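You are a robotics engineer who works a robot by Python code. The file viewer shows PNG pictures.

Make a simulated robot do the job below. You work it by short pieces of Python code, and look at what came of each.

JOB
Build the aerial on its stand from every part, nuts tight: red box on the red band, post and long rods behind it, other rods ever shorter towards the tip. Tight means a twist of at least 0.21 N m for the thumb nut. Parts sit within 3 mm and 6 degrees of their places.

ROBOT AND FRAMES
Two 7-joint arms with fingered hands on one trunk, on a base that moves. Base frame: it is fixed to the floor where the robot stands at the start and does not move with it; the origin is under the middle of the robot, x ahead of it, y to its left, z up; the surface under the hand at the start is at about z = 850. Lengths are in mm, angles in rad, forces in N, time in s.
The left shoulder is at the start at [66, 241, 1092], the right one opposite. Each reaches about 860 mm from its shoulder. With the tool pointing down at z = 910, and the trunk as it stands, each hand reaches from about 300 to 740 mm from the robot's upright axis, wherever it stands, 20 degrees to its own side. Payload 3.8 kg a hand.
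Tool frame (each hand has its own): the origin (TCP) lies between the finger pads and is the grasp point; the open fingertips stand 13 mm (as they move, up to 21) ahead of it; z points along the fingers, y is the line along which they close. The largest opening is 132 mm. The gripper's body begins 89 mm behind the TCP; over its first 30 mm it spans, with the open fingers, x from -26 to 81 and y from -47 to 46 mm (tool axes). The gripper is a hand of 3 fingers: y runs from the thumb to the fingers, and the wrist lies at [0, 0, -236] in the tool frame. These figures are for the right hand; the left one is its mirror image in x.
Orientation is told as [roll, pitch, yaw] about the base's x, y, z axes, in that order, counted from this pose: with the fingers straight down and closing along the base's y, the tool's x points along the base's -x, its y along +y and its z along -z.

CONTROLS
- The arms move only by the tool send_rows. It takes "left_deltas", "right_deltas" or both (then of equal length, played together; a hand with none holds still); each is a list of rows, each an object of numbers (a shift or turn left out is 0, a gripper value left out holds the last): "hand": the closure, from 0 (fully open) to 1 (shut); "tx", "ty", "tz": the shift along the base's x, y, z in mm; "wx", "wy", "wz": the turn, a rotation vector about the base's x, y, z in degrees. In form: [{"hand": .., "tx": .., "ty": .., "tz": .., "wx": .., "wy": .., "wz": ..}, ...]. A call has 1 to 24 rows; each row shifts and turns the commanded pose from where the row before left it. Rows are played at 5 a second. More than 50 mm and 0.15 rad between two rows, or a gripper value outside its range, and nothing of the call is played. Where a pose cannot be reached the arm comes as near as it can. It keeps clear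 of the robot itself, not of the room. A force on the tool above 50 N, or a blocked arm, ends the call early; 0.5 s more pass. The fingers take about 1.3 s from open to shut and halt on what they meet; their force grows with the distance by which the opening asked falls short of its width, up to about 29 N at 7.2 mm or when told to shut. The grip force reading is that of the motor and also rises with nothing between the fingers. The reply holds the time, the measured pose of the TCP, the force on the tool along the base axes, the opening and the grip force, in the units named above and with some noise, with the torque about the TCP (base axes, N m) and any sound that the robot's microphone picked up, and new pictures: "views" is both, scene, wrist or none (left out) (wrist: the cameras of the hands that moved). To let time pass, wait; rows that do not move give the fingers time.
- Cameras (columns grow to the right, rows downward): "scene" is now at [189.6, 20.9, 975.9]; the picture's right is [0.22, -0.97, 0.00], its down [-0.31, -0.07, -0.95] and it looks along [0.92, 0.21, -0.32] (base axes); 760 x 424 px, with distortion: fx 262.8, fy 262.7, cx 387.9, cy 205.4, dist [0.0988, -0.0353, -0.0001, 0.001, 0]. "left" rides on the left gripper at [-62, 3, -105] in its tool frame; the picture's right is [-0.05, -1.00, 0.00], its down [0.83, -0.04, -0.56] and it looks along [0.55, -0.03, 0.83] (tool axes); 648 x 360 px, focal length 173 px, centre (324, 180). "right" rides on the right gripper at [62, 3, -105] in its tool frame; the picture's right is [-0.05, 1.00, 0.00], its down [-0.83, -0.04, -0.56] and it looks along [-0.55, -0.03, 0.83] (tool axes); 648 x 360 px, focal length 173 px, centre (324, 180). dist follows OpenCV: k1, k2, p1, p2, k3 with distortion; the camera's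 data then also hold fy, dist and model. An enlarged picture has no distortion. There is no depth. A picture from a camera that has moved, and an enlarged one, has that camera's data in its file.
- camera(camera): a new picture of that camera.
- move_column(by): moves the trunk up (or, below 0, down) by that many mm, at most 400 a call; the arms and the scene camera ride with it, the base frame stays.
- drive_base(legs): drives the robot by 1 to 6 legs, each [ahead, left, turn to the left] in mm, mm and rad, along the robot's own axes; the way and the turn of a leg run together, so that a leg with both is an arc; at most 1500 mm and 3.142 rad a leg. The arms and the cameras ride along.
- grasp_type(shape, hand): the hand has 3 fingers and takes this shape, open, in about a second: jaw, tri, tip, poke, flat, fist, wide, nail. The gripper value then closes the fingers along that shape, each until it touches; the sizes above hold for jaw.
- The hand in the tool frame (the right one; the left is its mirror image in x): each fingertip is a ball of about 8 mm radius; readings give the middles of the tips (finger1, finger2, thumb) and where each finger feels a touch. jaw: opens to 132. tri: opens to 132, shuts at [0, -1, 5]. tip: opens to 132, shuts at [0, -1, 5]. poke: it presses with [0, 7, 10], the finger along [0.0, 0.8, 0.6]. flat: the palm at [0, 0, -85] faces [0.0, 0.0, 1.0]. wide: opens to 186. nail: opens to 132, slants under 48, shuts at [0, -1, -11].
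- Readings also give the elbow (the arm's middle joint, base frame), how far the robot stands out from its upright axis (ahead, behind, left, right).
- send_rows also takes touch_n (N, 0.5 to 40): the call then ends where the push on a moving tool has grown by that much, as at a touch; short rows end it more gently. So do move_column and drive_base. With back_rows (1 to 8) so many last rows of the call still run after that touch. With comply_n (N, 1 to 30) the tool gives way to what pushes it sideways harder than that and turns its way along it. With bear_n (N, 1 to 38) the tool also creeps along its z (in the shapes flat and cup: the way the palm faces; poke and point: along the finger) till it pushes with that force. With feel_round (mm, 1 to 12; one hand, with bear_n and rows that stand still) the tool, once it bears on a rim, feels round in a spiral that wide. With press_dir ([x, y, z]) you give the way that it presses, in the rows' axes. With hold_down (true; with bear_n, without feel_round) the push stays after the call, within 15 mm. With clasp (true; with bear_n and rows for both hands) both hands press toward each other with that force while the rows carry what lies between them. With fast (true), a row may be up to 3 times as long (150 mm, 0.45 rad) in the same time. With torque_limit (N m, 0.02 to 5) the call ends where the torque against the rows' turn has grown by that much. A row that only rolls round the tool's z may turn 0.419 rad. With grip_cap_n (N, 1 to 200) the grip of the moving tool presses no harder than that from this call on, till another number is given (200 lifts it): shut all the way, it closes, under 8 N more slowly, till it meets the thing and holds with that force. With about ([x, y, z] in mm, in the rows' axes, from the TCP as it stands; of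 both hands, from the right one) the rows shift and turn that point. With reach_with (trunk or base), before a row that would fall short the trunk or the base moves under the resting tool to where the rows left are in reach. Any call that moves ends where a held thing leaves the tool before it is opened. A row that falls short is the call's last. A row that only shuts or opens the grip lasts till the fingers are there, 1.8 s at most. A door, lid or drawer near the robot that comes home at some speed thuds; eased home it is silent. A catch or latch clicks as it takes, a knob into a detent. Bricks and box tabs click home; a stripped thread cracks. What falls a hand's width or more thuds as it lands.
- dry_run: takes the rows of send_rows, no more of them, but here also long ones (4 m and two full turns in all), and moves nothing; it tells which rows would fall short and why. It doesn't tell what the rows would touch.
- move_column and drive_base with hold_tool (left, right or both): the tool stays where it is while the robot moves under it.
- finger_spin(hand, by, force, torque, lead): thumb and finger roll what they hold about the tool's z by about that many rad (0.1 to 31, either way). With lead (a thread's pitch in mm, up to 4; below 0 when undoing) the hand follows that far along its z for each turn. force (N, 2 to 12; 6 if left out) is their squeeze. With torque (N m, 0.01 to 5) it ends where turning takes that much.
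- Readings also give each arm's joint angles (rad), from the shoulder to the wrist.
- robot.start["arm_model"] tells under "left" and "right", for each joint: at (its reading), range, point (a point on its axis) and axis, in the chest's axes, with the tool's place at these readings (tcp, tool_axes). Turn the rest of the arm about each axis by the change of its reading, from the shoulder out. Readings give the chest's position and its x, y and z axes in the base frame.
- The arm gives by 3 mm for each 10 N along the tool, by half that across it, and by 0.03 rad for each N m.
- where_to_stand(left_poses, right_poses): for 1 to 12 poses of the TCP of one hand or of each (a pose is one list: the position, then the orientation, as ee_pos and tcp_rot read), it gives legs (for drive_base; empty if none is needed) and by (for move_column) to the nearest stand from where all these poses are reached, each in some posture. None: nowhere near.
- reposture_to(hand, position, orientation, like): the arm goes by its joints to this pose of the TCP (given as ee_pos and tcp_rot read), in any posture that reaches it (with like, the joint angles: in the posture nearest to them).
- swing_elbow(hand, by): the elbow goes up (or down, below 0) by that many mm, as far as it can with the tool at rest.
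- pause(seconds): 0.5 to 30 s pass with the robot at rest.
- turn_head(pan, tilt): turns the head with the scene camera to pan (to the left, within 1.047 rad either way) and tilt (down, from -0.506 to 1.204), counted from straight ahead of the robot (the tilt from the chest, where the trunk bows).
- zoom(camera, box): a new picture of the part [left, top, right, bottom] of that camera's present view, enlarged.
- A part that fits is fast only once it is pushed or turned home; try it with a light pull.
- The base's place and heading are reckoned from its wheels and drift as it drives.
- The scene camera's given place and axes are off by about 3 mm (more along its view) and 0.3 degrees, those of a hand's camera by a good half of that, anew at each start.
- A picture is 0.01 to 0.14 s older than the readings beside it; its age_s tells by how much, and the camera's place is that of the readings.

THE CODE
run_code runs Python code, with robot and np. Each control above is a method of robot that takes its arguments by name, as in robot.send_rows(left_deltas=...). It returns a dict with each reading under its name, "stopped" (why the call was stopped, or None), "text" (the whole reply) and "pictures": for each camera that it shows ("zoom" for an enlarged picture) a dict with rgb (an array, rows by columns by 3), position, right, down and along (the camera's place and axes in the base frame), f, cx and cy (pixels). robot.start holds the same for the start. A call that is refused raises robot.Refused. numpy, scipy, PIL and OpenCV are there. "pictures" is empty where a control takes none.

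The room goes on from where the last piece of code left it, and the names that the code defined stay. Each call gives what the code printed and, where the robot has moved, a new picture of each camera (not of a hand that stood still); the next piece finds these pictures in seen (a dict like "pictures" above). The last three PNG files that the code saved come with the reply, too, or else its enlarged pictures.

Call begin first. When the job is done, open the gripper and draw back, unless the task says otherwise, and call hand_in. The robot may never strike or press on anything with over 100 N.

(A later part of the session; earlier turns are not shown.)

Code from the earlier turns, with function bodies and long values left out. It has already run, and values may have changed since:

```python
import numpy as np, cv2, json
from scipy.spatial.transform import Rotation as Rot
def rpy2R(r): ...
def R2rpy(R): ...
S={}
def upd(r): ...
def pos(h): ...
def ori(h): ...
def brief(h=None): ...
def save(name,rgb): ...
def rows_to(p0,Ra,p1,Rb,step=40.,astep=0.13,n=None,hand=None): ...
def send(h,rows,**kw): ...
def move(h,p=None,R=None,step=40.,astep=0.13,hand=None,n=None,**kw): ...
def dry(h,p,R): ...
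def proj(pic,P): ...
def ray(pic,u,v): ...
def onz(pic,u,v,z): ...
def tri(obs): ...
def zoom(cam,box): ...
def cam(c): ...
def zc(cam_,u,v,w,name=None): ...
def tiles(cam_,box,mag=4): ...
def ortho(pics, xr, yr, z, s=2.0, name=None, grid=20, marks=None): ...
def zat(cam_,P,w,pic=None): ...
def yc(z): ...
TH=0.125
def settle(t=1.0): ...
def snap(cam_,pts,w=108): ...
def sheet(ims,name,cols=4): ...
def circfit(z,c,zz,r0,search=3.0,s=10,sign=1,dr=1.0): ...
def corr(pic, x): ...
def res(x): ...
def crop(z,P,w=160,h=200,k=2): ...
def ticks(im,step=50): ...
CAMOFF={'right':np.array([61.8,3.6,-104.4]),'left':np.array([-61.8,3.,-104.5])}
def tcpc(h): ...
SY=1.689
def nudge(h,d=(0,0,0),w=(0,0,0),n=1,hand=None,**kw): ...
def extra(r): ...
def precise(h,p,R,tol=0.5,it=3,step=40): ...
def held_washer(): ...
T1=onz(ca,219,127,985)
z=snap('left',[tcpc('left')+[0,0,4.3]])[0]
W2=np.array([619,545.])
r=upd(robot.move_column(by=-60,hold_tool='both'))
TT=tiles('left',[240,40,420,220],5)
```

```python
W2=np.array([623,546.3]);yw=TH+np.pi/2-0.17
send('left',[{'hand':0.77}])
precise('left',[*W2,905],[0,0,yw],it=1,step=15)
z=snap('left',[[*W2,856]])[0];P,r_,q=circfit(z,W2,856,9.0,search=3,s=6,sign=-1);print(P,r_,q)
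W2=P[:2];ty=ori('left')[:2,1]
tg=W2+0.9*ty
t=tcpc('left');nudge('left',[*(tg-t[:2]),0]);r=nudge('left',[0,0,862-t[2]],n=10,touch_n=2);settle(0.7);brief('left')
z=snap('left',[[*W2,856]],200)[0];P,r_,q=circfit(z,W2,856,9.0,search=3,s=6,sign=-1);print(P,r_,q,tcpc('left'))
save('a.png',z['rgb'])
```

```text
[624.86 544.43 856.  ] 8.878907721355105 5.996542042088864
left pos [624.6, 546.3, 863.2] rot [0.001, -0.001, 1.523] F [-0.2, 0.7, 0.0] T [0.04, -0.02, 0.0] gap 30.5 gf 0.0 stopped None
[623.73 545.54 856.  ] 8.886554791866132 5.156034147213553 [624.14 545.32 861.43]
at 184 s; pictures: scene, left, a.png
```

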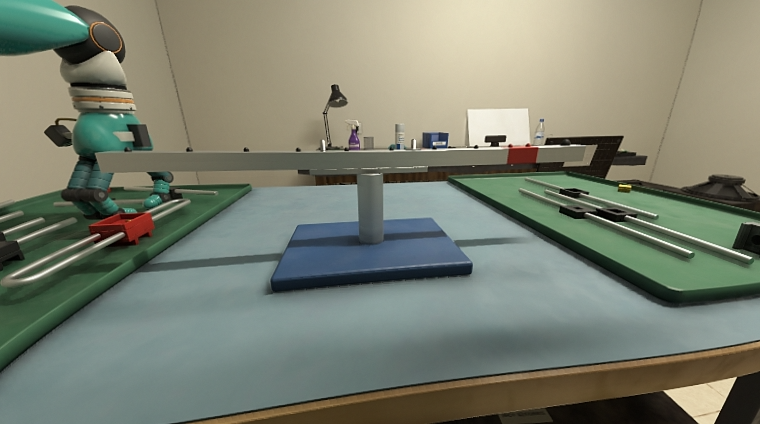

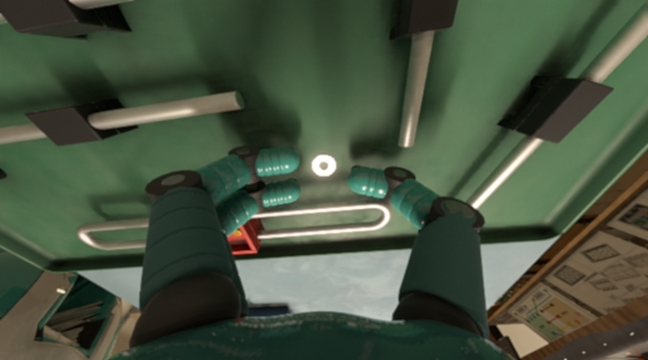

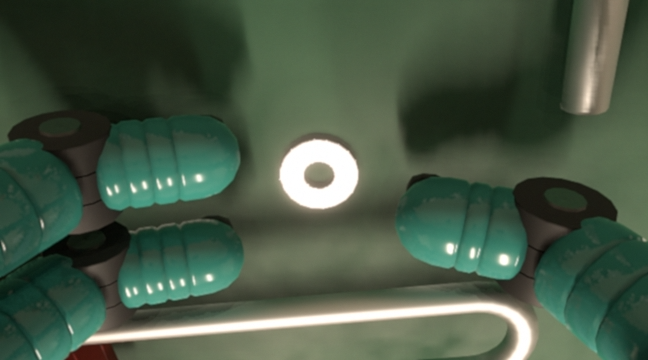

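```python
nudge('left',[-1.0,0,0])
r=send('left',[{}]*12,bear_n=3); brief('left'); extra(r)
r=send('left',[{'hand':1.0},{},{},{}],bear_n=3,grip_cap_n=5); brief('left'); extra(r); print(S['left_fingertips'])
r=nudge('left',[0,0,40],n=5); settle(0.5);brief('left'); extra(r); print(S['left_fingertips'])
P,r_,q,t,z=held_washer();print(P,r_,q,ori('left').T@(P-t))
save('a.png',z['rgb'])
```

```text
left pos [623.2, 544.9, 851.1] rot [0.001, -0.002, 1.527] F [-0.8, 0.4, 3.5] T [0.04, 0.02, 0.01] gap 30.8 gf 0.0 stopped None
['left_touch: [[-11.2, 19.5, -2.7], -, [-0.4, -24.1, -2.4]]']
left pos [623.1, 544.7, 851.5] rot [0.001, -0.002, 1.527] F [-0.5, 0.2, 6.2] T [0.02, -0.02, -0.02] gap 6.3 gf 4.0 stopped None
['left_touch: [[-9.2, 6.2, -3.1], [8.2, 4.7, -2.8], [-1.1, -11.1, -2.2]]']
[[-11.5, 9.0, -10.6], [11.9, 9.1, -9.7], [-0.4, -14.7, -10.8]]
left pos [623.8, 548.4, 889.1] rot [0.001, -0.001, 1.525] F [0.9, -0.1, -0.3] T [-0.01, -0.02, 0.01] gap 6.0 gf 5.3 stopped None
['left_touch: [[-6.9, 4.4, -3.1], [7.2, 4.2, -3.9], [-2.8, -8.9, -3.8]]']
[[-12.6, 9.5, -10.3], [12.3, 8.6, -10.7], [1.1, -14.7, -11.8]]
[623.49 548.79 893.43] 3.5387559022575523 4.9868637354878524 [-0.73 -1.09 -4.3 ]
at 190 s; pictures: scene, left, a.png
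```

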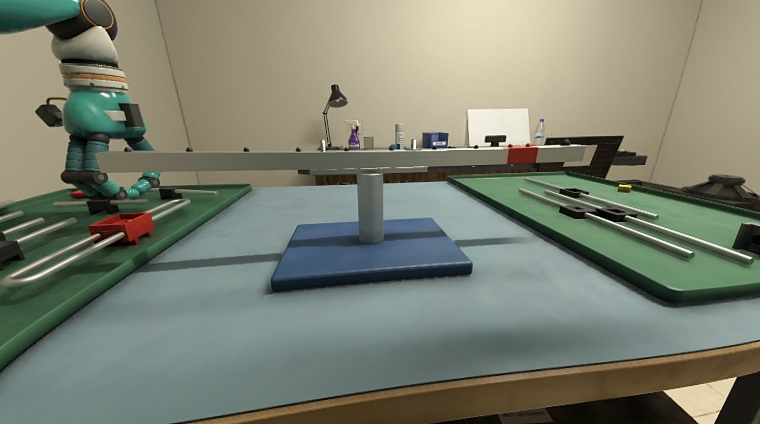

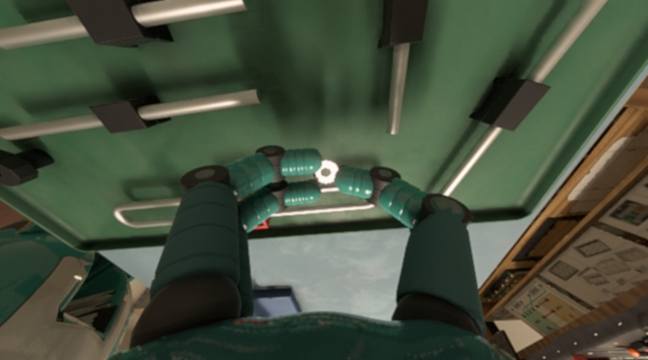

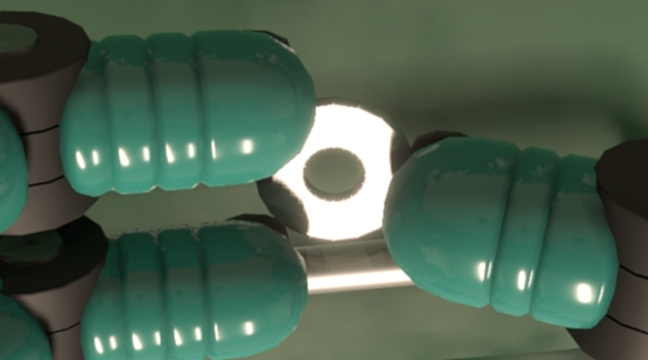

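```python
move('left',[610,545,1030],[0,0,SY],step=20)
move('left',[504,240,1030],[0,0,SY],step=25)
upd(robot.turn_head(pan=0.1,tilt=0.15))
precise('left',[504,240,1010],[0,0,SY],it=1);brief('left')
P,r_,q,t,z=held_washer();print(P,r_,q,ori('left').T@(P-t))
a=snap('left',[[504,240,985]])[0];b=snap('scene',[[504,240,990]],127)[0]
ca=crop(a,[504,240,985],200,200,2);cb=crop(b,[504,240,990],200,200,2)
sheet([ticks(ca['rgb']),ticks(cb['rgb'])],'a.png',2)
```

```text
left pos [504.2, 240.9, 1008.7] rot [0.004, 0.004, 1.69] F [-0.2, -0.1, 0.9] T [-0.01, -0.02, -0.02] gap 5.4 gf 4.9 stopped None
[ 501.58  236.75 1012.24] 3.538748828679652 1.5708807544378072 [ 3.21  3.   -4.28]
at 199 s; pictures: scene, left, a.png
```

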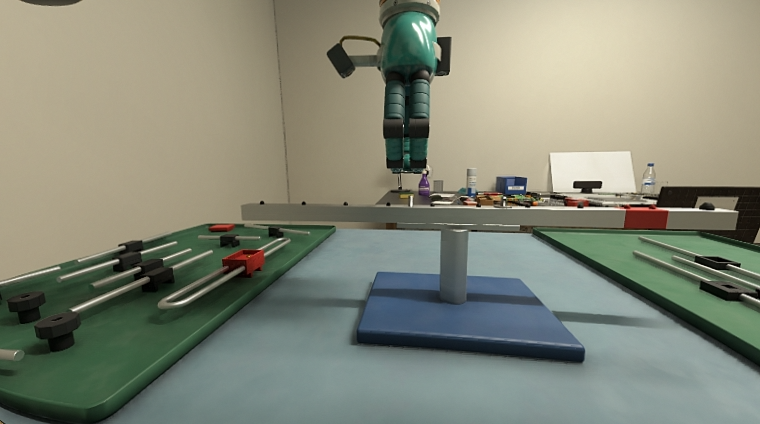

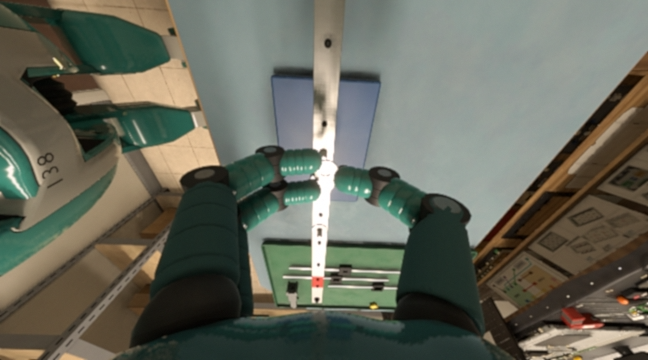

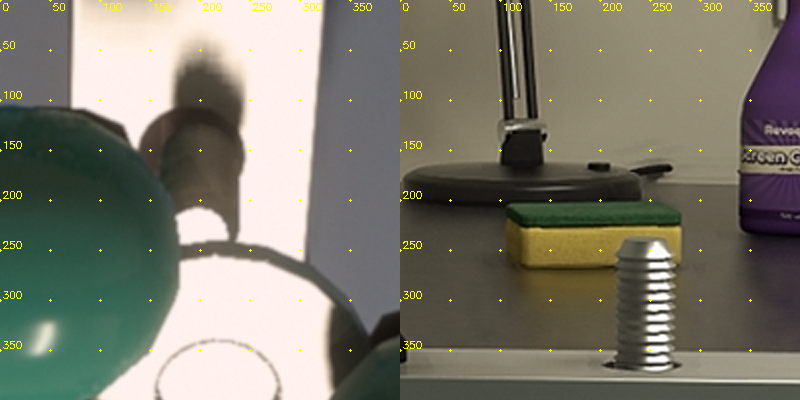

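```python
print(tri([(ca,199,235),(cb,244,240)]),onz(ca,199,235,985))
T2=onz(ca,199,235,985.5);P=onz(ca,218,388,t[2]+4.3);print(P,ori('left').T@(P-t))
WOFF=ori('left').T@(P-t)
d=np.array([T2[0]-P[0],T2[1]-P[1],989-P[2]]);print(d)
nudge('left',d,n=5);settle(1)
t=tcpc('left');P=t+ori('left')@WOFF;z=snap('left',[P])[0];print(P)
ca=crop(z,P,200,200,2)
sheet([ticks(ca['rgb'])],'a.png',1)
```

```text
(array([504.46, 236.86, 985.93]), [0.9, 0.9]) [504.34 237.39 985.  ]
[ 504.8   241.7  1012.24] [-1.32 -0.78 -4.31]
[ -0.5   -4.06 -23.24]
[506.3  238.   989.84]
at 201 s; pictures: scene, left, a.png
```

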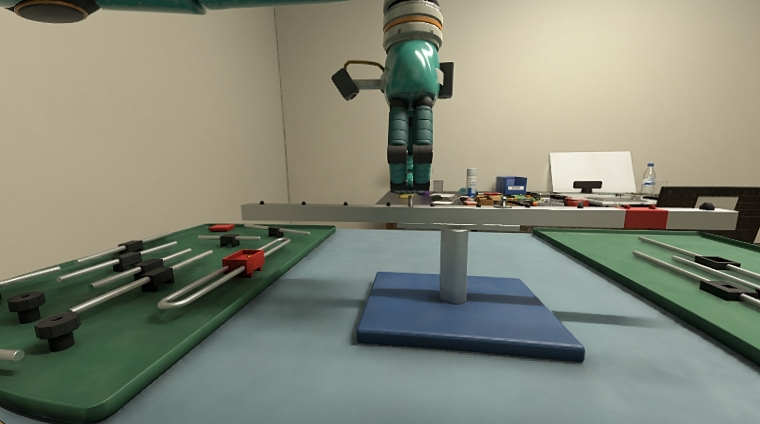

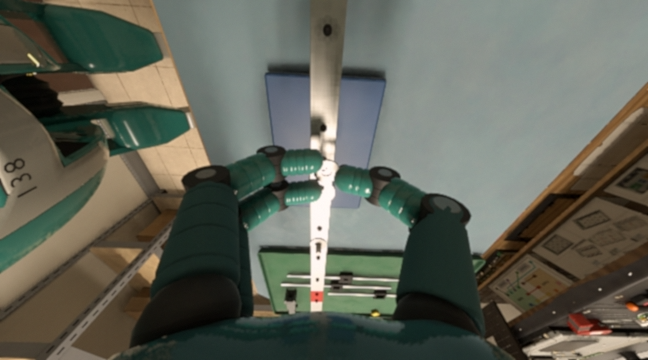

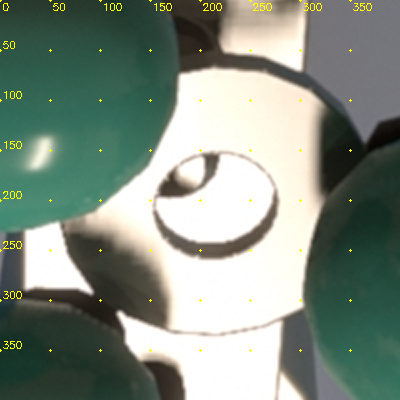

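```python
nudge('left',[-2.5,0.0,-1.5],n=2);settle(1)
t=tcpc('left');P=t+ori('left')@WOFF;z=snap('left',[P])[0];print(P)
ca=crop(z,P,200,200,2)
sheet([ticks(ca['rgb'])],'a.png',1)
```

```text
[503.3  238.   988.64]
at 203 s; pictures: scene, a.png
```

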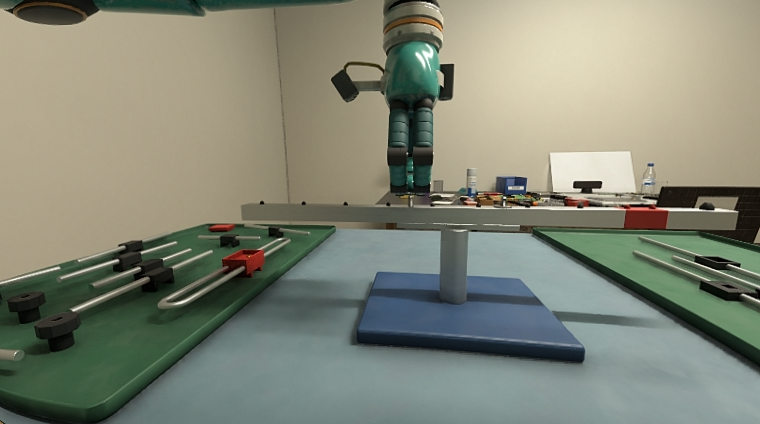

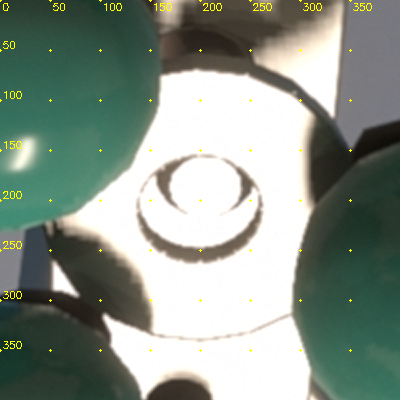

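```python
nudge('left',[0.2,0,0])
r=nudge('left',[0,0,-10],n=10,touch_n=1.5);settle(0.6)
brief('left')
z=snap('left',[tcpc('left')+[0,0,4.3]])[0]
save('a.png',z['rgb'])
```

```text
left pos [503.3, 237.0, 974.3] rot [0.004, 0.004, 1.688] F [-0.2, -0.2, 0.2] T [0.01, -0.01, 0.03] gap 5.5 gf 4.4 stopped None
at 206 s; pictures: scene, left, a.png
```

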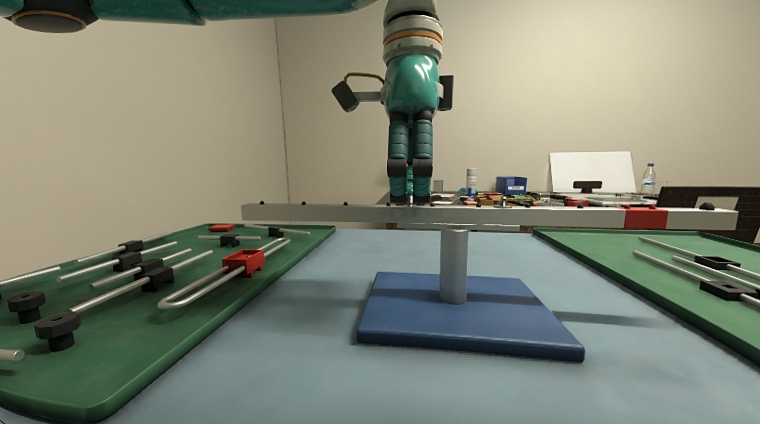

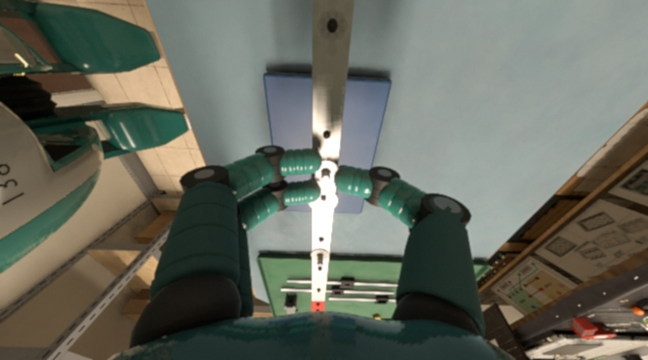

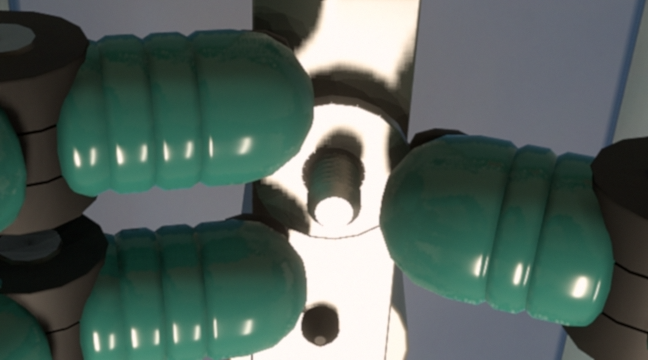

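```python
r=nudge('left',[0,0,-2],n=2,touch_n=1.5)
send('left',[{'hand':0.75}],grip_cap_n=200);settle(0.5)
nudge('left',[0,0,60],n=4)
N1=np.array([364,538.]);N2=np.array([389,632.])
move('left',[400,520,1035],[0,0,TH+2.2])
upd(robot.grasp_type(shape='tip',hand='left'))
move('left',[*N1,940],[0,0,TH+2.4]);
send('left',[{'hand':0.62}]);settle(1);print(S['left_fingertips'],S['left_finger_gap'])
upd(robot.turn_head(pan=0.1,tilt=0.15));save('b.png',zat('scene',[510,187,975],200)['rgb'])
upd(robot.turn_head(pan=0.9,tilt=0.4))
a=snap('left',[[*N1,878]])[0];b=snap('scene',[[*N1,868]],127)[0]
ca=crop(a,[*N1,878],250,250,2);cb=crop(b,[*N1,868],250,250,2)
sheet([ticks(ca['rgb']),ticks(cb['rgb'])],'a.png',2)
```

```text
[[-12.1, 32.7, 5.0], [12.2, 32.5, 5.5], [-0.5, -33.7, 3.7]] 49.5
at 220 s; pictures: scene, left, b.png, a.png
```

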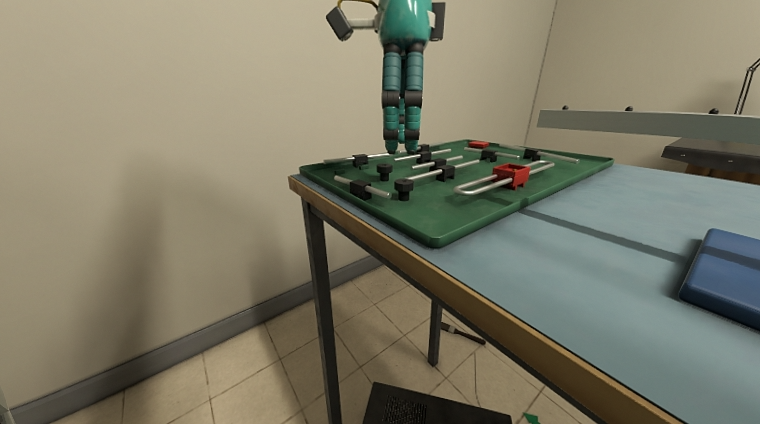

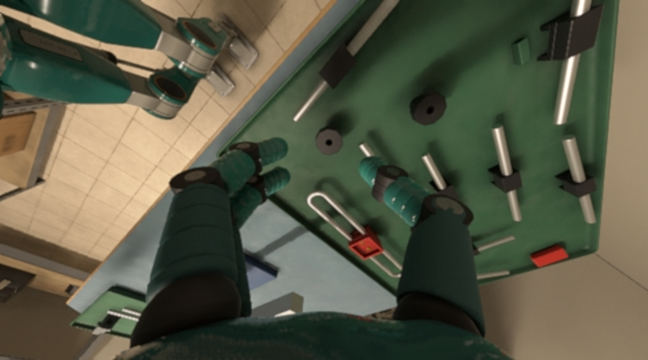

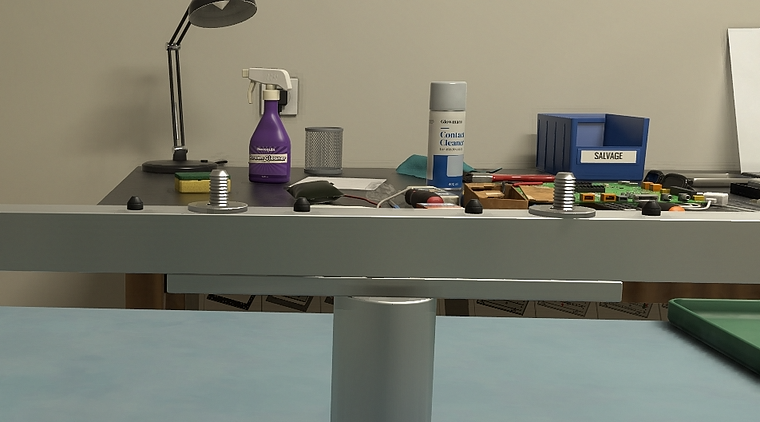

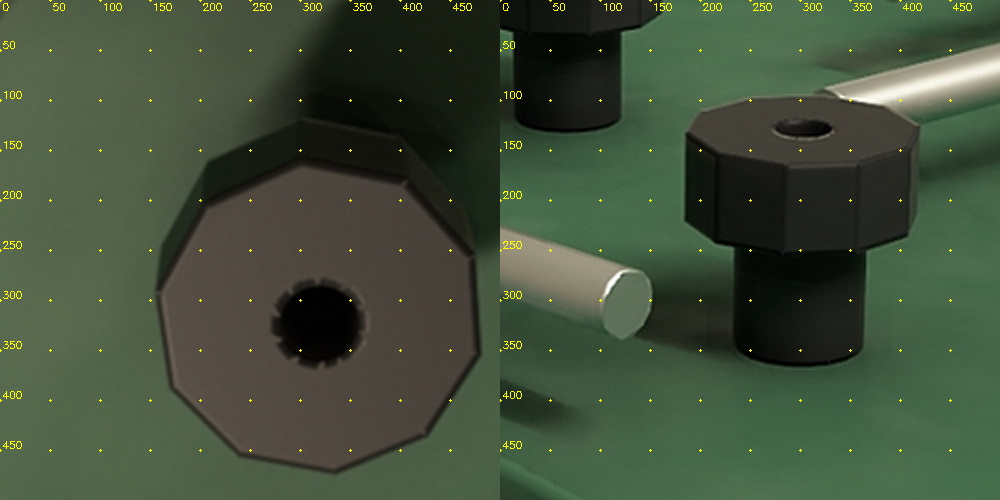

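```python
P,e=tri([(ca,319,323),(cb,303,128)]);print(P,e,onz(ca,319,323,880))
print(np.linalg.norm(onz(ca,158,293,880)-onz(ca,479,354,880)), onz(cb,299,347,854))
N1=onz(ca,319,323,880)[:2]
ortho([cam('left')],(310,420),(480,600),875,5,'a.png');
```

```text
[371.83 539.76 880.92] [0.36, 0.36] [371.8  539.77 880.  ]
27.78221879132076 [371.98 539.09 854.  ]
at 220 s; pictures: a.png
```

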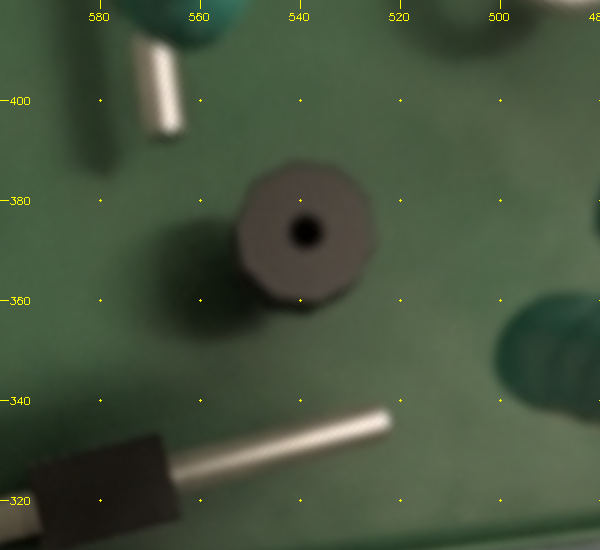

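```python
yw=TH+np.pi
send('left',[{'hand':0.68}])
precise('left',[*N1,905],[0,0,yw],it=1,step=15)
z=snap('left',[[*N1,880]])[0];P,r_,q=circfit(z,N1,880,3.2,search=3,sign=1);print(P,r_,q)
N1=P[:2];t=tcpc('left')
nudge('left',[*(N1-t[:2]),0]);r=nudge('left',[0,0,879.5-t[2]],n=8,touch_n=2);settle(0.7);brief('left')
z=snap('left',[[*N1,880]],200)[0];P,r_,q=circfit(z,N1,880,3.2,search=3,sign=1);t=tcpc('left');print(P,r_,q,t,ori('left').T@(P-t))
save('a.png',z['rgb']);save('b.png',zat('scene',[*N1,875],127)['rgb'])
```

```text
[372.11 539.2  880.  ] 3.403870490293138 2.348431867787847
left pos [372.7, 539.8, 879.9] rot [0.001, -0.003, -3.016] F [-0.2, -0.2, -1.0] T [0.0, 0.01, -0.01] gap 42.0 gf 0.2 stopped None
[372.35 540.3  880.  ] 3.4127814275078956 2.144220652527697 [371.99 540.38 880.71] [0.35 0.13 0.71]
at 227 s; pictures: scene, left, a.png, b.png
```

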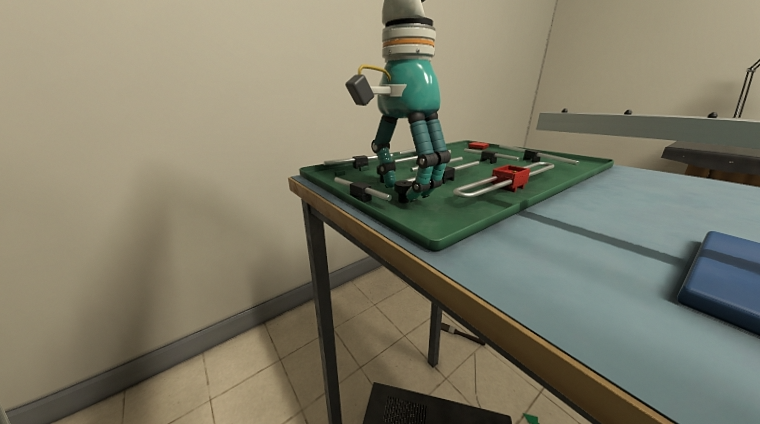

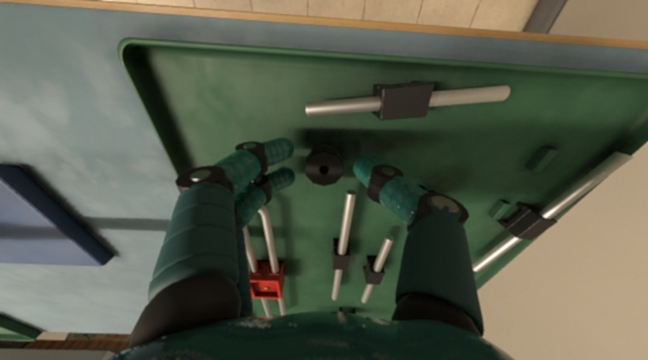

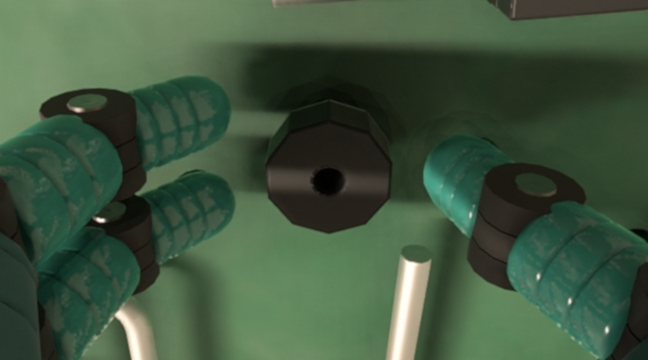

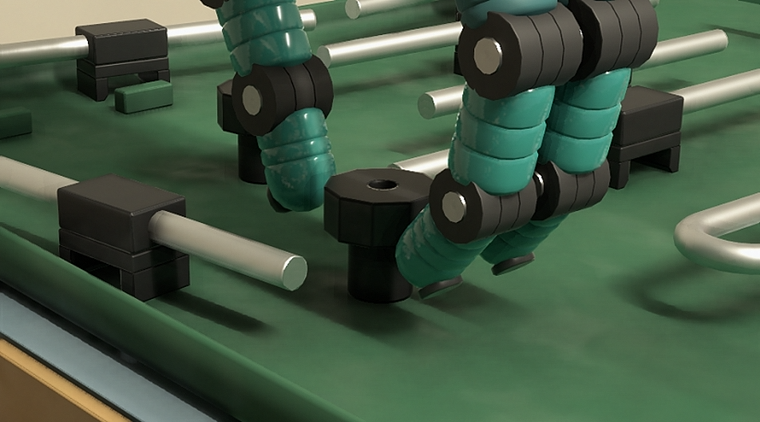

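```python
nudge('left',[0,0,-0.7])
r=send('left',[{'hand':1.0}],grip_cap_n=10);r=settle(0.5);brief('left');extra(r);print(S['left_fingertips'])
nudge('left',[0,0,40],n=5);r=settle(0.7);brief('left');extra(r)
def held_nut(h='left'):
    t=tcpc(h);z=snap(h,[t])[0]
    P,r_,q=circfit(z,t,t[2]+0.3,3.3,search=4,sign=1)
    return P,r_,q,t,z
P,r_,q,t,z=held_nut();print(P,r_,q,ori('left').T@(P-t))
save('a.png',z['rgb']);save('b.png',zat('scene',t-[0,0,10],127)['rgb'])
```

```text
left pos [372.7, 539.8, 880.0] rot [0.001, -0.003, -3.016] F [-0.7, 0.3, -0.8] T [0.02, -0.04, -0.01] gap 20.3 gf 6.9 stopped None
['left_touch: [[-10.2, 12.9, 4.9], [8.7, 12.4, 5.2], [-1.3, -11.8, 3.8]]']
[[-11.9, 17.3, 4.9], [11.9, 17.8, 5.0], [-0.2, -19.1, 4.0]]
left pos [373.1, 540.7, 919.0] rot [0.001, -0.003, -3.016] F [0.3, 0.6, 0.3] T [0.02, -0.01, 0.02] gap 20.3 gf 7.0 stopped None
['left_touch: [[-9.6, 13.3, 4.4], [8.8, 12.0, 4.8], [-0.6, -11.8, 4.0]]']
[371.87 537.28 920.01] 3.463451529984995 2.6754859385517076 [-0.35  2.68 -0.3 ]
at 232 s; pictures: scene, left, a.png, b.png
```

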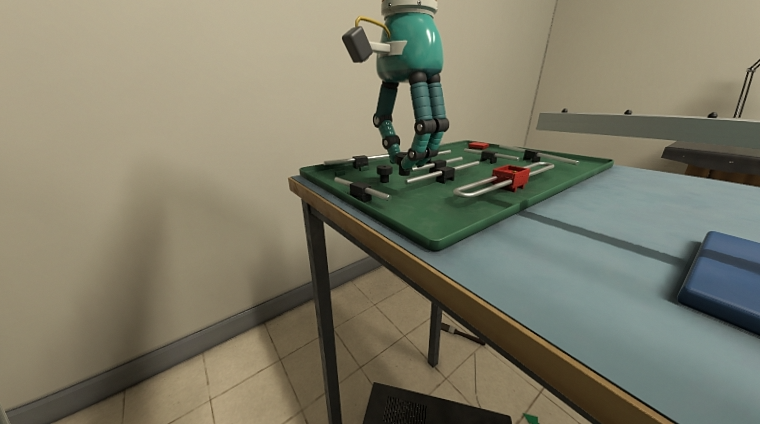

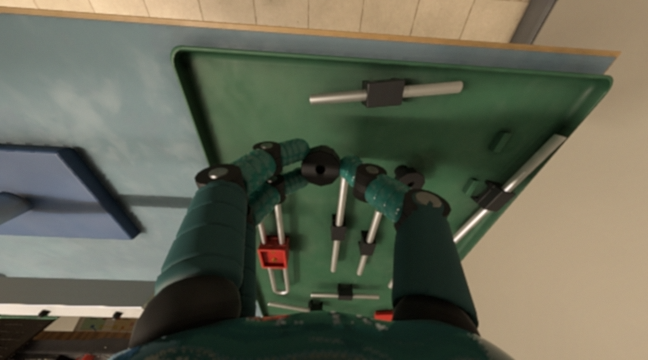

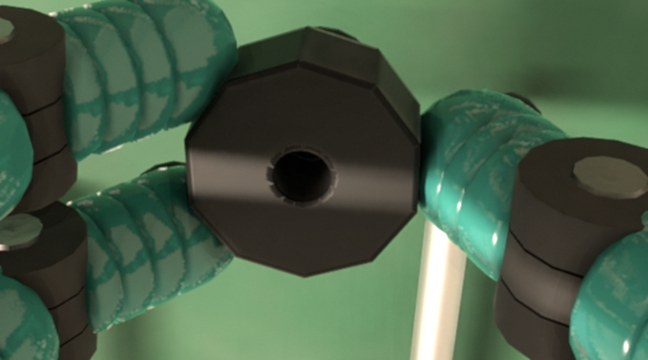

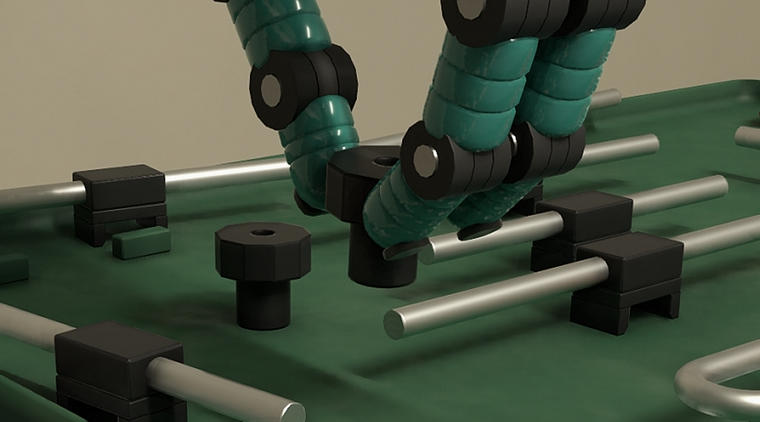

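```python
NOFF=ori('left').T@(P-t)
move('left',[372,540,1060],[0,0,yw],step=25)
move('left',[480,300,1060],[0,0,4.0],step=30)
YN=SY+np.pi
tg=np.array([516.3,139,1040])-rpy2R([0,0,YN])@NOFF
print(dry('left',tg,[0,0,YN]))
move('left',tg+[0,0,15],[0,0,YN],step=30)
upd(robot.turn_head(pan=-0.2,tilt=0.1))
precise('left',tg,[0,0,YN],it=1);brief('left');print(S['left_joint angles'])
P,r_,q,t,z=held_nut();print(P,r_,q,ori('left').T@(P-t))
a=snap('left',[[516.3,139,995]])[0];b=snap('scene',[[516.3,139,1000]],127)[0]
ca=crop(a,[516.3,139,995],250,250,2);cb=crop(b,[516.3,139,1000],250,250,2)
sheet([ticks(ca['rgb']),ticks(cb['rgb'])],'a.png',2)
```

```text
every row is in reach
left fingertips at the last pose, as now bent (base frame): [[531.0, 128.0, 1036.0], [529.0, 152.0, 1036.0], [493.0, 136.0, 1036.0]]
left pos [513.6, 140.4, 1039.4] rot [-0.003, 0.002, -1.452] F [1.1, 0.0, 0.1] T [-0.01, 0.02, -0.02] gap 20.6 gf 10.1 stopped None
[2.229, 0.452, -1.318, 1.237, 1.861, -1.677, 1.285]
[ 515.47  140.91 1039.73] 3.4830810013044933 2.2323609673761835 [ 0.12  3.05 -0.31]
at 242 s; pictures: scene, left, a.png
```

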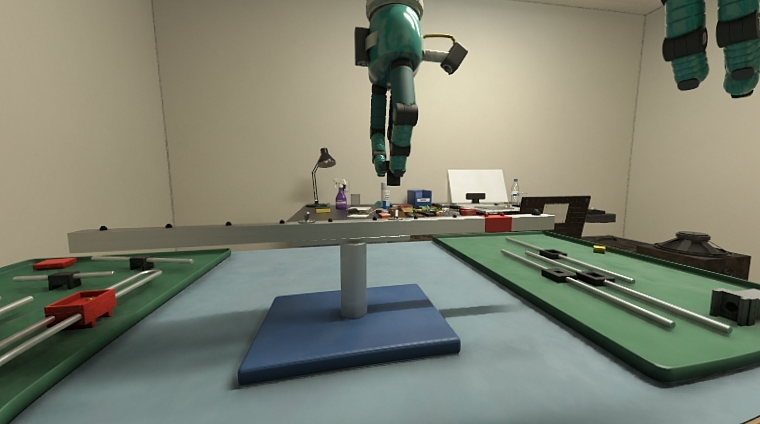

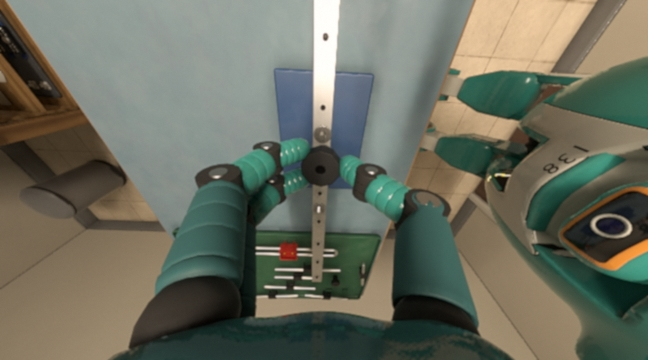

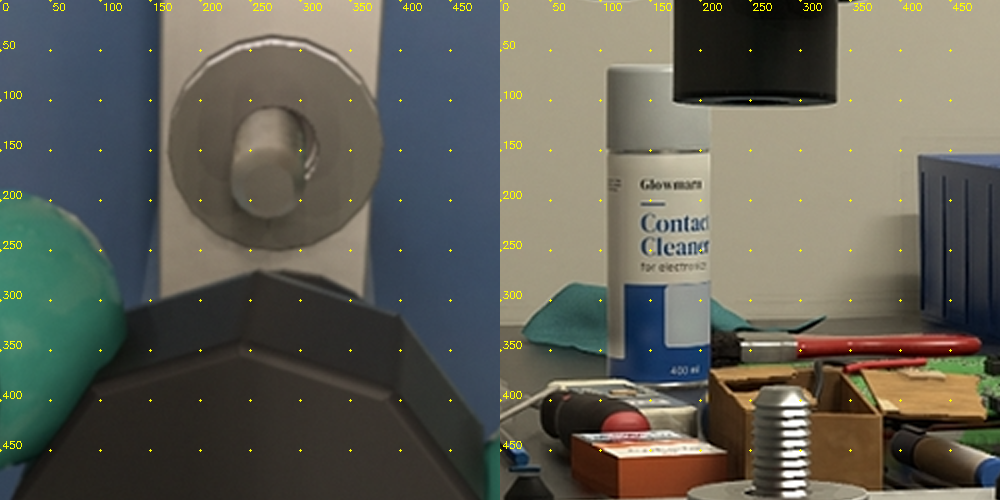

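```python
def onx(pic,u,v,x):
    o,d=ray(pic,u,v); return o+d*(x-o[0])/d[0]
print(tri([(ca,268,193),(cb,281,388)]),onz(ca,268,193,985.5))
T1=onz(ca,268,193,985.5)
sS=onx(cb,281,388,T1[0]);nS=onx(cb,255,101,P[0]);print(sS,nS,sS-nS,T1-P)
d=np.array([T1[0]-P[0],(sS-nS)[1],(sS-nS)[2]+2.5]);print(d)
nudge('left',d,n=6);settle(1)
P,r_,q,t,z=held_nut();print(P,r_,q,ori('left').T@(P-t))
b=snap('scene',[[516.3,139,990]],127)[0]
cb=crop(b,[516.3,139,990],250,250,2)
sheet([ticks(z['rgb']),ticks(cb['rgb'])],'a.png',2)
```

```text
(array([515.24, 136.66, 986.95]), [0.56, 0.56]) [515.23 137.78 985.5 ]
[515.23 136.12 986.75] [ 515.47  138.69 1014.48] [ -0.23  -2.57 -27.73] [ -0.23  -3.13 -54.23]
[ -0.23  -2.57 -25.23]
[ 515.55  137.88 1014.03] 3.47178899489651 2.109852715131302 [-0.01  3.02 -0.31]
at 244 s; pictures: scene, left, a.png
```

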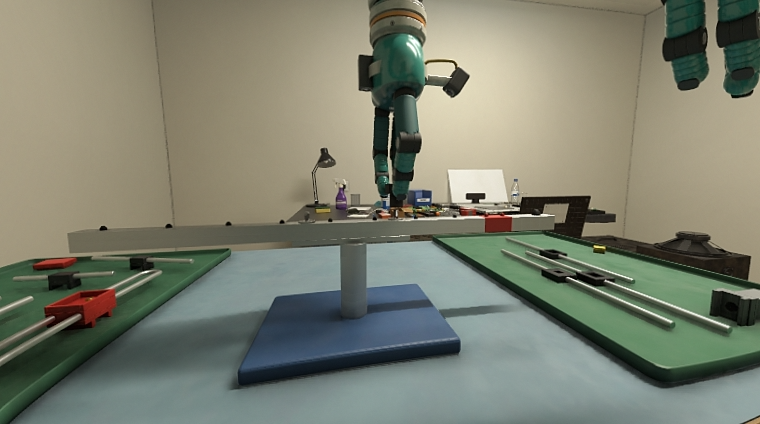

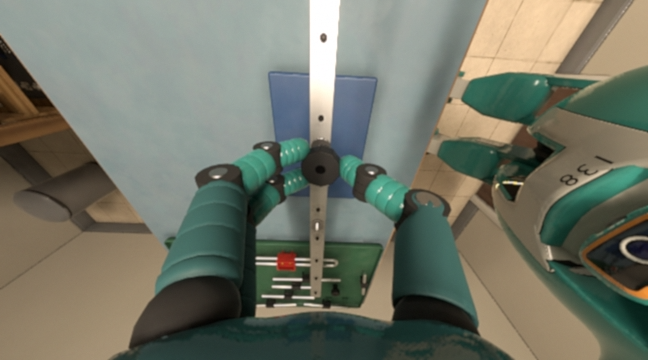

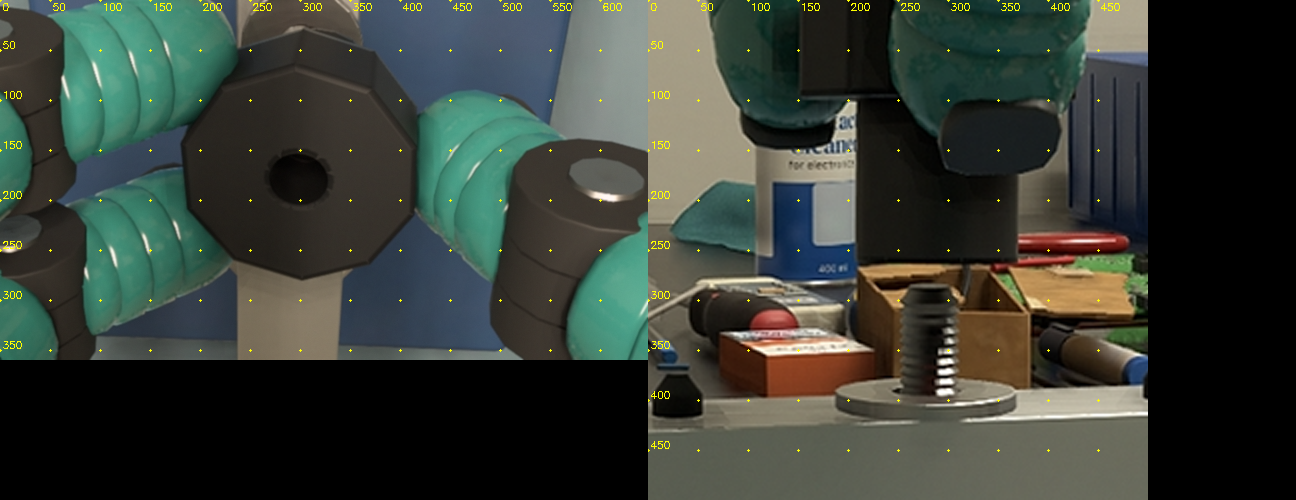

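```python
def draw(z,Ps,col=(255,0,255),closed=True,im=None):
    im=np.ascontiguousarray(z['rgb']).copy() if im is None else im
    uv=proj(z,Ps)-0.5
    cv2.polylines(im,[np.round(uv*8).astype(np.int32)],closed,col,1,cv2.LINE_AA,3);return im
def circ(c,r,n=40): 
    a=np.linspace(0,2*np.pi,n,endpoint=False);return np.array(c)+np.stack([r*np.cos(a),r*np.sin(a),0*a],1)
c=crop(z,P-[0,0,20],250,200,3)
im=draw(c,circ(P-[0,0,26],8));im=draw(c,circ(P-[0,0,10],14),(0,255,255),im=im)
save('b.png',im)
def lookR(campos,target,h='right',up=np.array([0,0,1.]),side=1):
    # tool pose that puts the hand camera at campos, looking at target, camera above (side=1) the fingers
    al=np.array(target,float)-campos;al/=np.linalg.norm(al)
    dn=-side*(up-al*(up@al));dn/=np.linalg.norm(dn);rt=np.cross(dn,al)
    sx=1 if h=='right' else -1
    At=np.array([-0.555*sx,-0.03,0.831]);Dt=np.array([-0.83*sx,-0.044,-0.556]);Rt=np.cross(Dt,At)
    R=np.stack([rt,dn,al],1)@np.linalg.inv(np.stack([Rt,Dt,At],1))
    R=Rot.from_matrix(R).as_matrix()
    return np.array(campos)-R@CAMOFF[h],R
for side in (1,-1):
    p_,R_=lookR(np.array([545,-130,1030.]),[515,138,990],side=side);print(p_,R2rpy(R_),R_[:,2],R_[:,0]);print(dry('right',p_,R_)[:250])
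```

```text
[ 531.3    -9.93 1018.74] [3.03 1.13 1.56] [-0.1   0.9   0.43] [-0.01 -0.43  0.9 ]
every row is in reach
right fingertips at the last pose, as now bent (base frame): [[557.0, -7.0, 1033.0], [557.0, 3.0, 1011.0], [501.0, -7.0, 1019.0]]
[ 532.02  -11.79 1005.7 ] [-0.06 -0.83  1.76] [-0.08  0.74 -0.67] [ 0.13 -0.66 -0.74]
every row is in reach
right fingertips at the last pose, as now bent (base frame): [[506.0, -19.0, 993.0], [503.0, -3.0, 1011.0], [560.0, -4.0, 1005.0]]
at 244 s; pictures: scene, b.png
```

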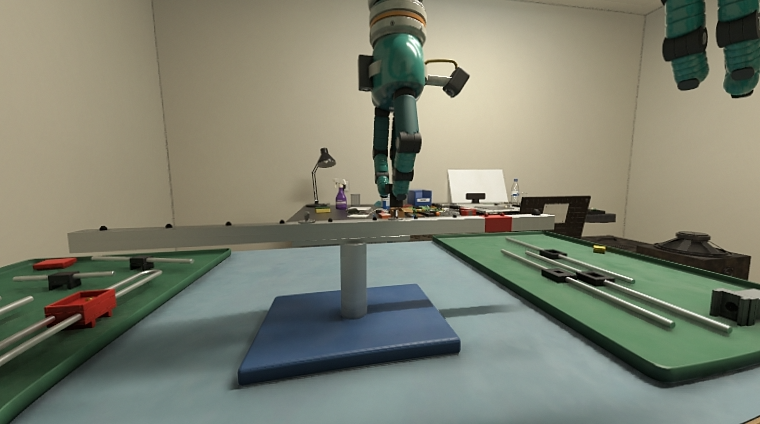

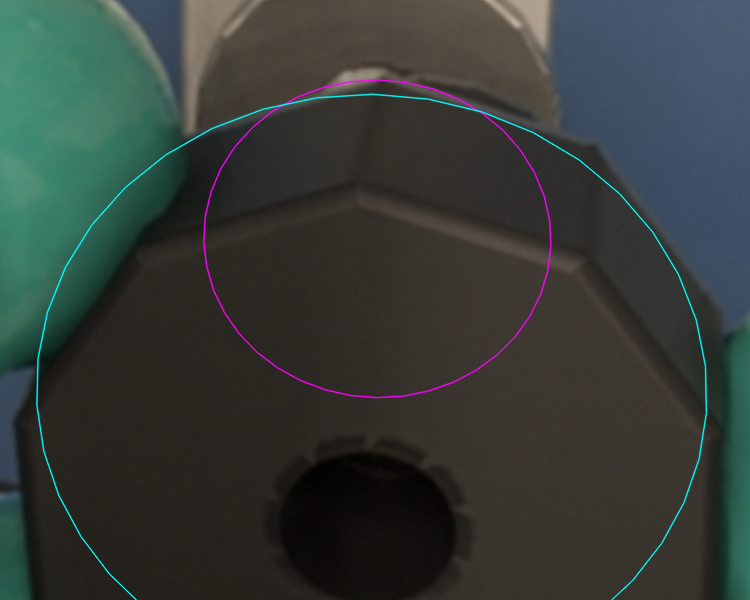

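```python
Rv=Rot.from_euler('z',SY).as_matrix()@rpy2R([0,-0.8,0])
pv=np.array([536,-30,1035.])
print(dry('right',pv+[0,-30,30],Rv)[:200])
send('right',[{'hand':0.3}])
move('right',pv+[0,-40,40],Rv,step=30);move('right',pv,Rv,step=20);settle(1)
b=snap('right',[[515.3,138,995]])[0]
cb=crop(b,[515.3,138,995],160,200,3)
save('a.png',ticks(cb['rgb']))
```

```text
every row is in reach
right fingertips at the last pose, as now bent (base frame): [[509.0, -67.0, 1053.0], [507.0, -51.0, 1070.0], [564.0, -53.0, 1062.0]]
at 250 s; pictures: scene, right, a.png
```

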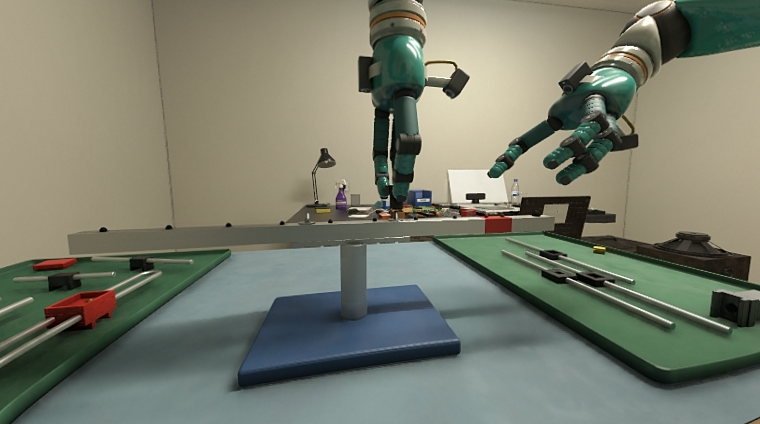

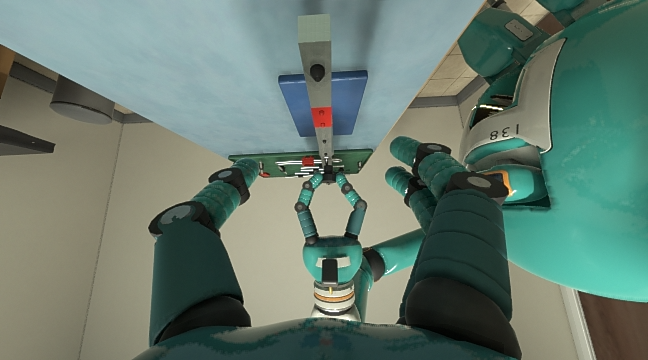

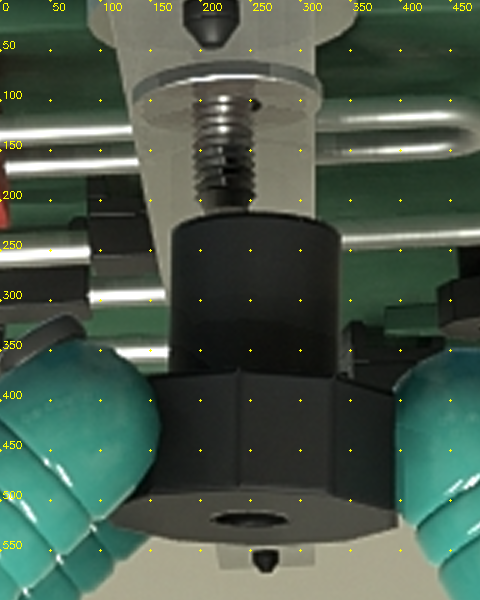

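```python
UD=np.array([np.cos(SY-np.pi/2),np.sin(SY-np.pi/2),0]);VD=np.array([np.cos(SY),np.sin(SY),0]);ZD=np.array([0,0,1.])
def rect(pics,c,ax,ay=ZD,w=25,h=25,s=8,grid=5,lines=True):
    # view on the plane through c: picture right = ax, up = ay; ticks in mm from c
    a=(np.arange(int(2*w*s))+.5)/s-w;b=h-(np.arange(int(2*h*s))+.5)/s
    A,B=np.meshgrid(a,b);P=np.array(c,float)+A.reshape(-1,1)*ax+B.reshape(-1,1)*ay
    out=np.zeros(A.shape+(3,),np.uint8);best=np.zeros(A.shape)
    if isinstance(pics,dict): pics=[pics]
    for p in pics:
        uv=proj(p,P).astype(np.float32);H,W=p['rgb'].shape[:2]
        u=uv[:,0].reshape(A.shape);v=uv[:,1].reshape(A.shape)
        m=np.minimum(np.minimum(u,W-u),np.minimum(v,H-v))
        im=cv2.remap(np.ascontiguousarray(p['rgb']),u-.5,v-.5,cv2.INTER_CUBIC);k=m>best;out[k]=im[k];best[k]=m[k]
    out=(255*(out/255.)**GAM).astype(np.uint8)
    if grid:
        for x in np.arange(-(w//grid)*grid,w+.1,grid):
            u=int((x+w)*s)
            for y in np.arange(-(h//grid)*grid,h+.1,grid): cv2.circle(out,(u,int((h-y)*s)),1 if x and y else 2,(255,255,0) if x and y else (255,0,255),-1)
            if x%(2*grid)==0: cv2.putText(out,'%d'%x,(u-8,10),0,0.35,(255,255,0),1)
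        for y in np.arange(-(h//grid)*grid,h+.1,grid):
            if y%(2*grid)==0: cv2.putText(out,'%d'%y,(2,int((h-y)*s)+4),0,0.35,(255,255,0),1)
    return out
GAM=0.7
def two(c,w=20,h=25,s=10,side='right',name='a.png',zw=108):
    a=snap(side,[c],zw)[0];b=snap('scene',[c],127)[0]
    sheet([rect(a,c,UD,w=w,h=h,s=s),rect(b,c,-VD,w=w,h=h,s=s)],name,2)
nudge('left',[1.4,0.7,0],-0.06*VD,n=2);settle(1)
two([515.3,137,995])
```

```text
at 252 s; pictures: scene, left, a.png
```

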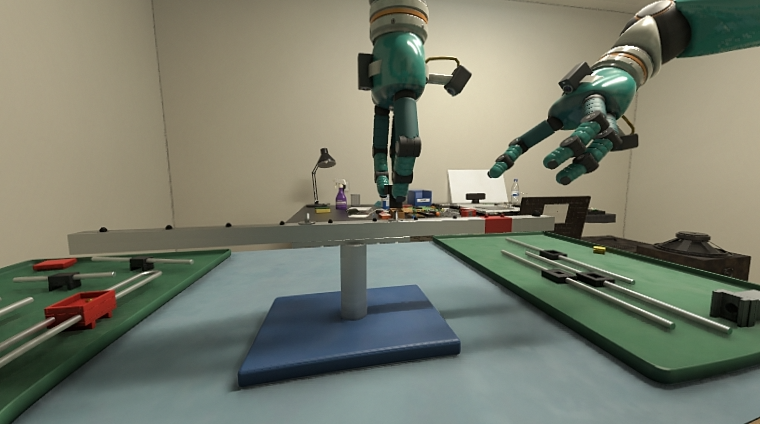

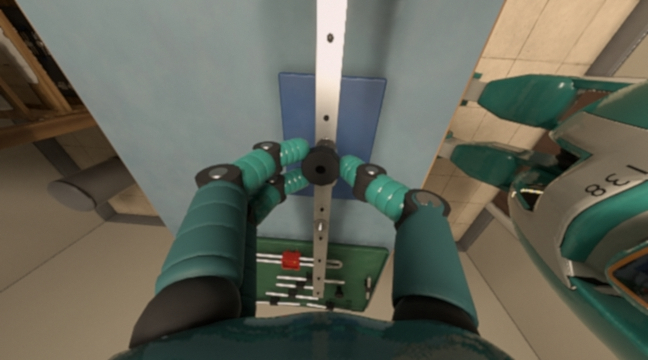

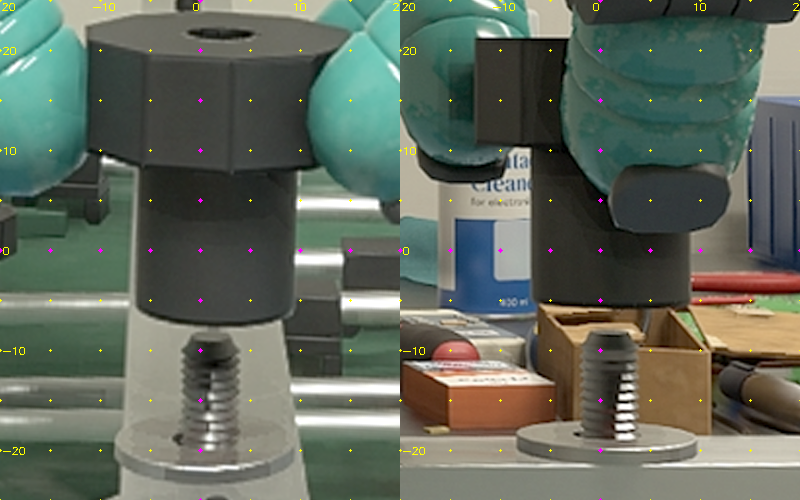

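```python
nudge('left',-0.4*UD+0.2*VD)
r=nudge('left',[0,0,-8],n=10,touch_n=2);r=settle(0.8);brief('left');print(S['left_mean force']);extra(r)
two([515.3,137,995])
```

```text
left pos [515.5, 138.9, 1005.2] rot [0.06, -0.003, -1.452] F [-0.3, -0.5, -0.2] T [-0.02, -0.01, 0.01] gap 19.9 gf 6.9 stopped None
[-0.31, -0.12, -0.53]
['left_touch: [[-10.1, 13.5, 4.5], [9.2, 12.3, 5.8], [-0.7, -12.4, 4.0]]']
at 256 s; pictures: scene, left, a.png
```

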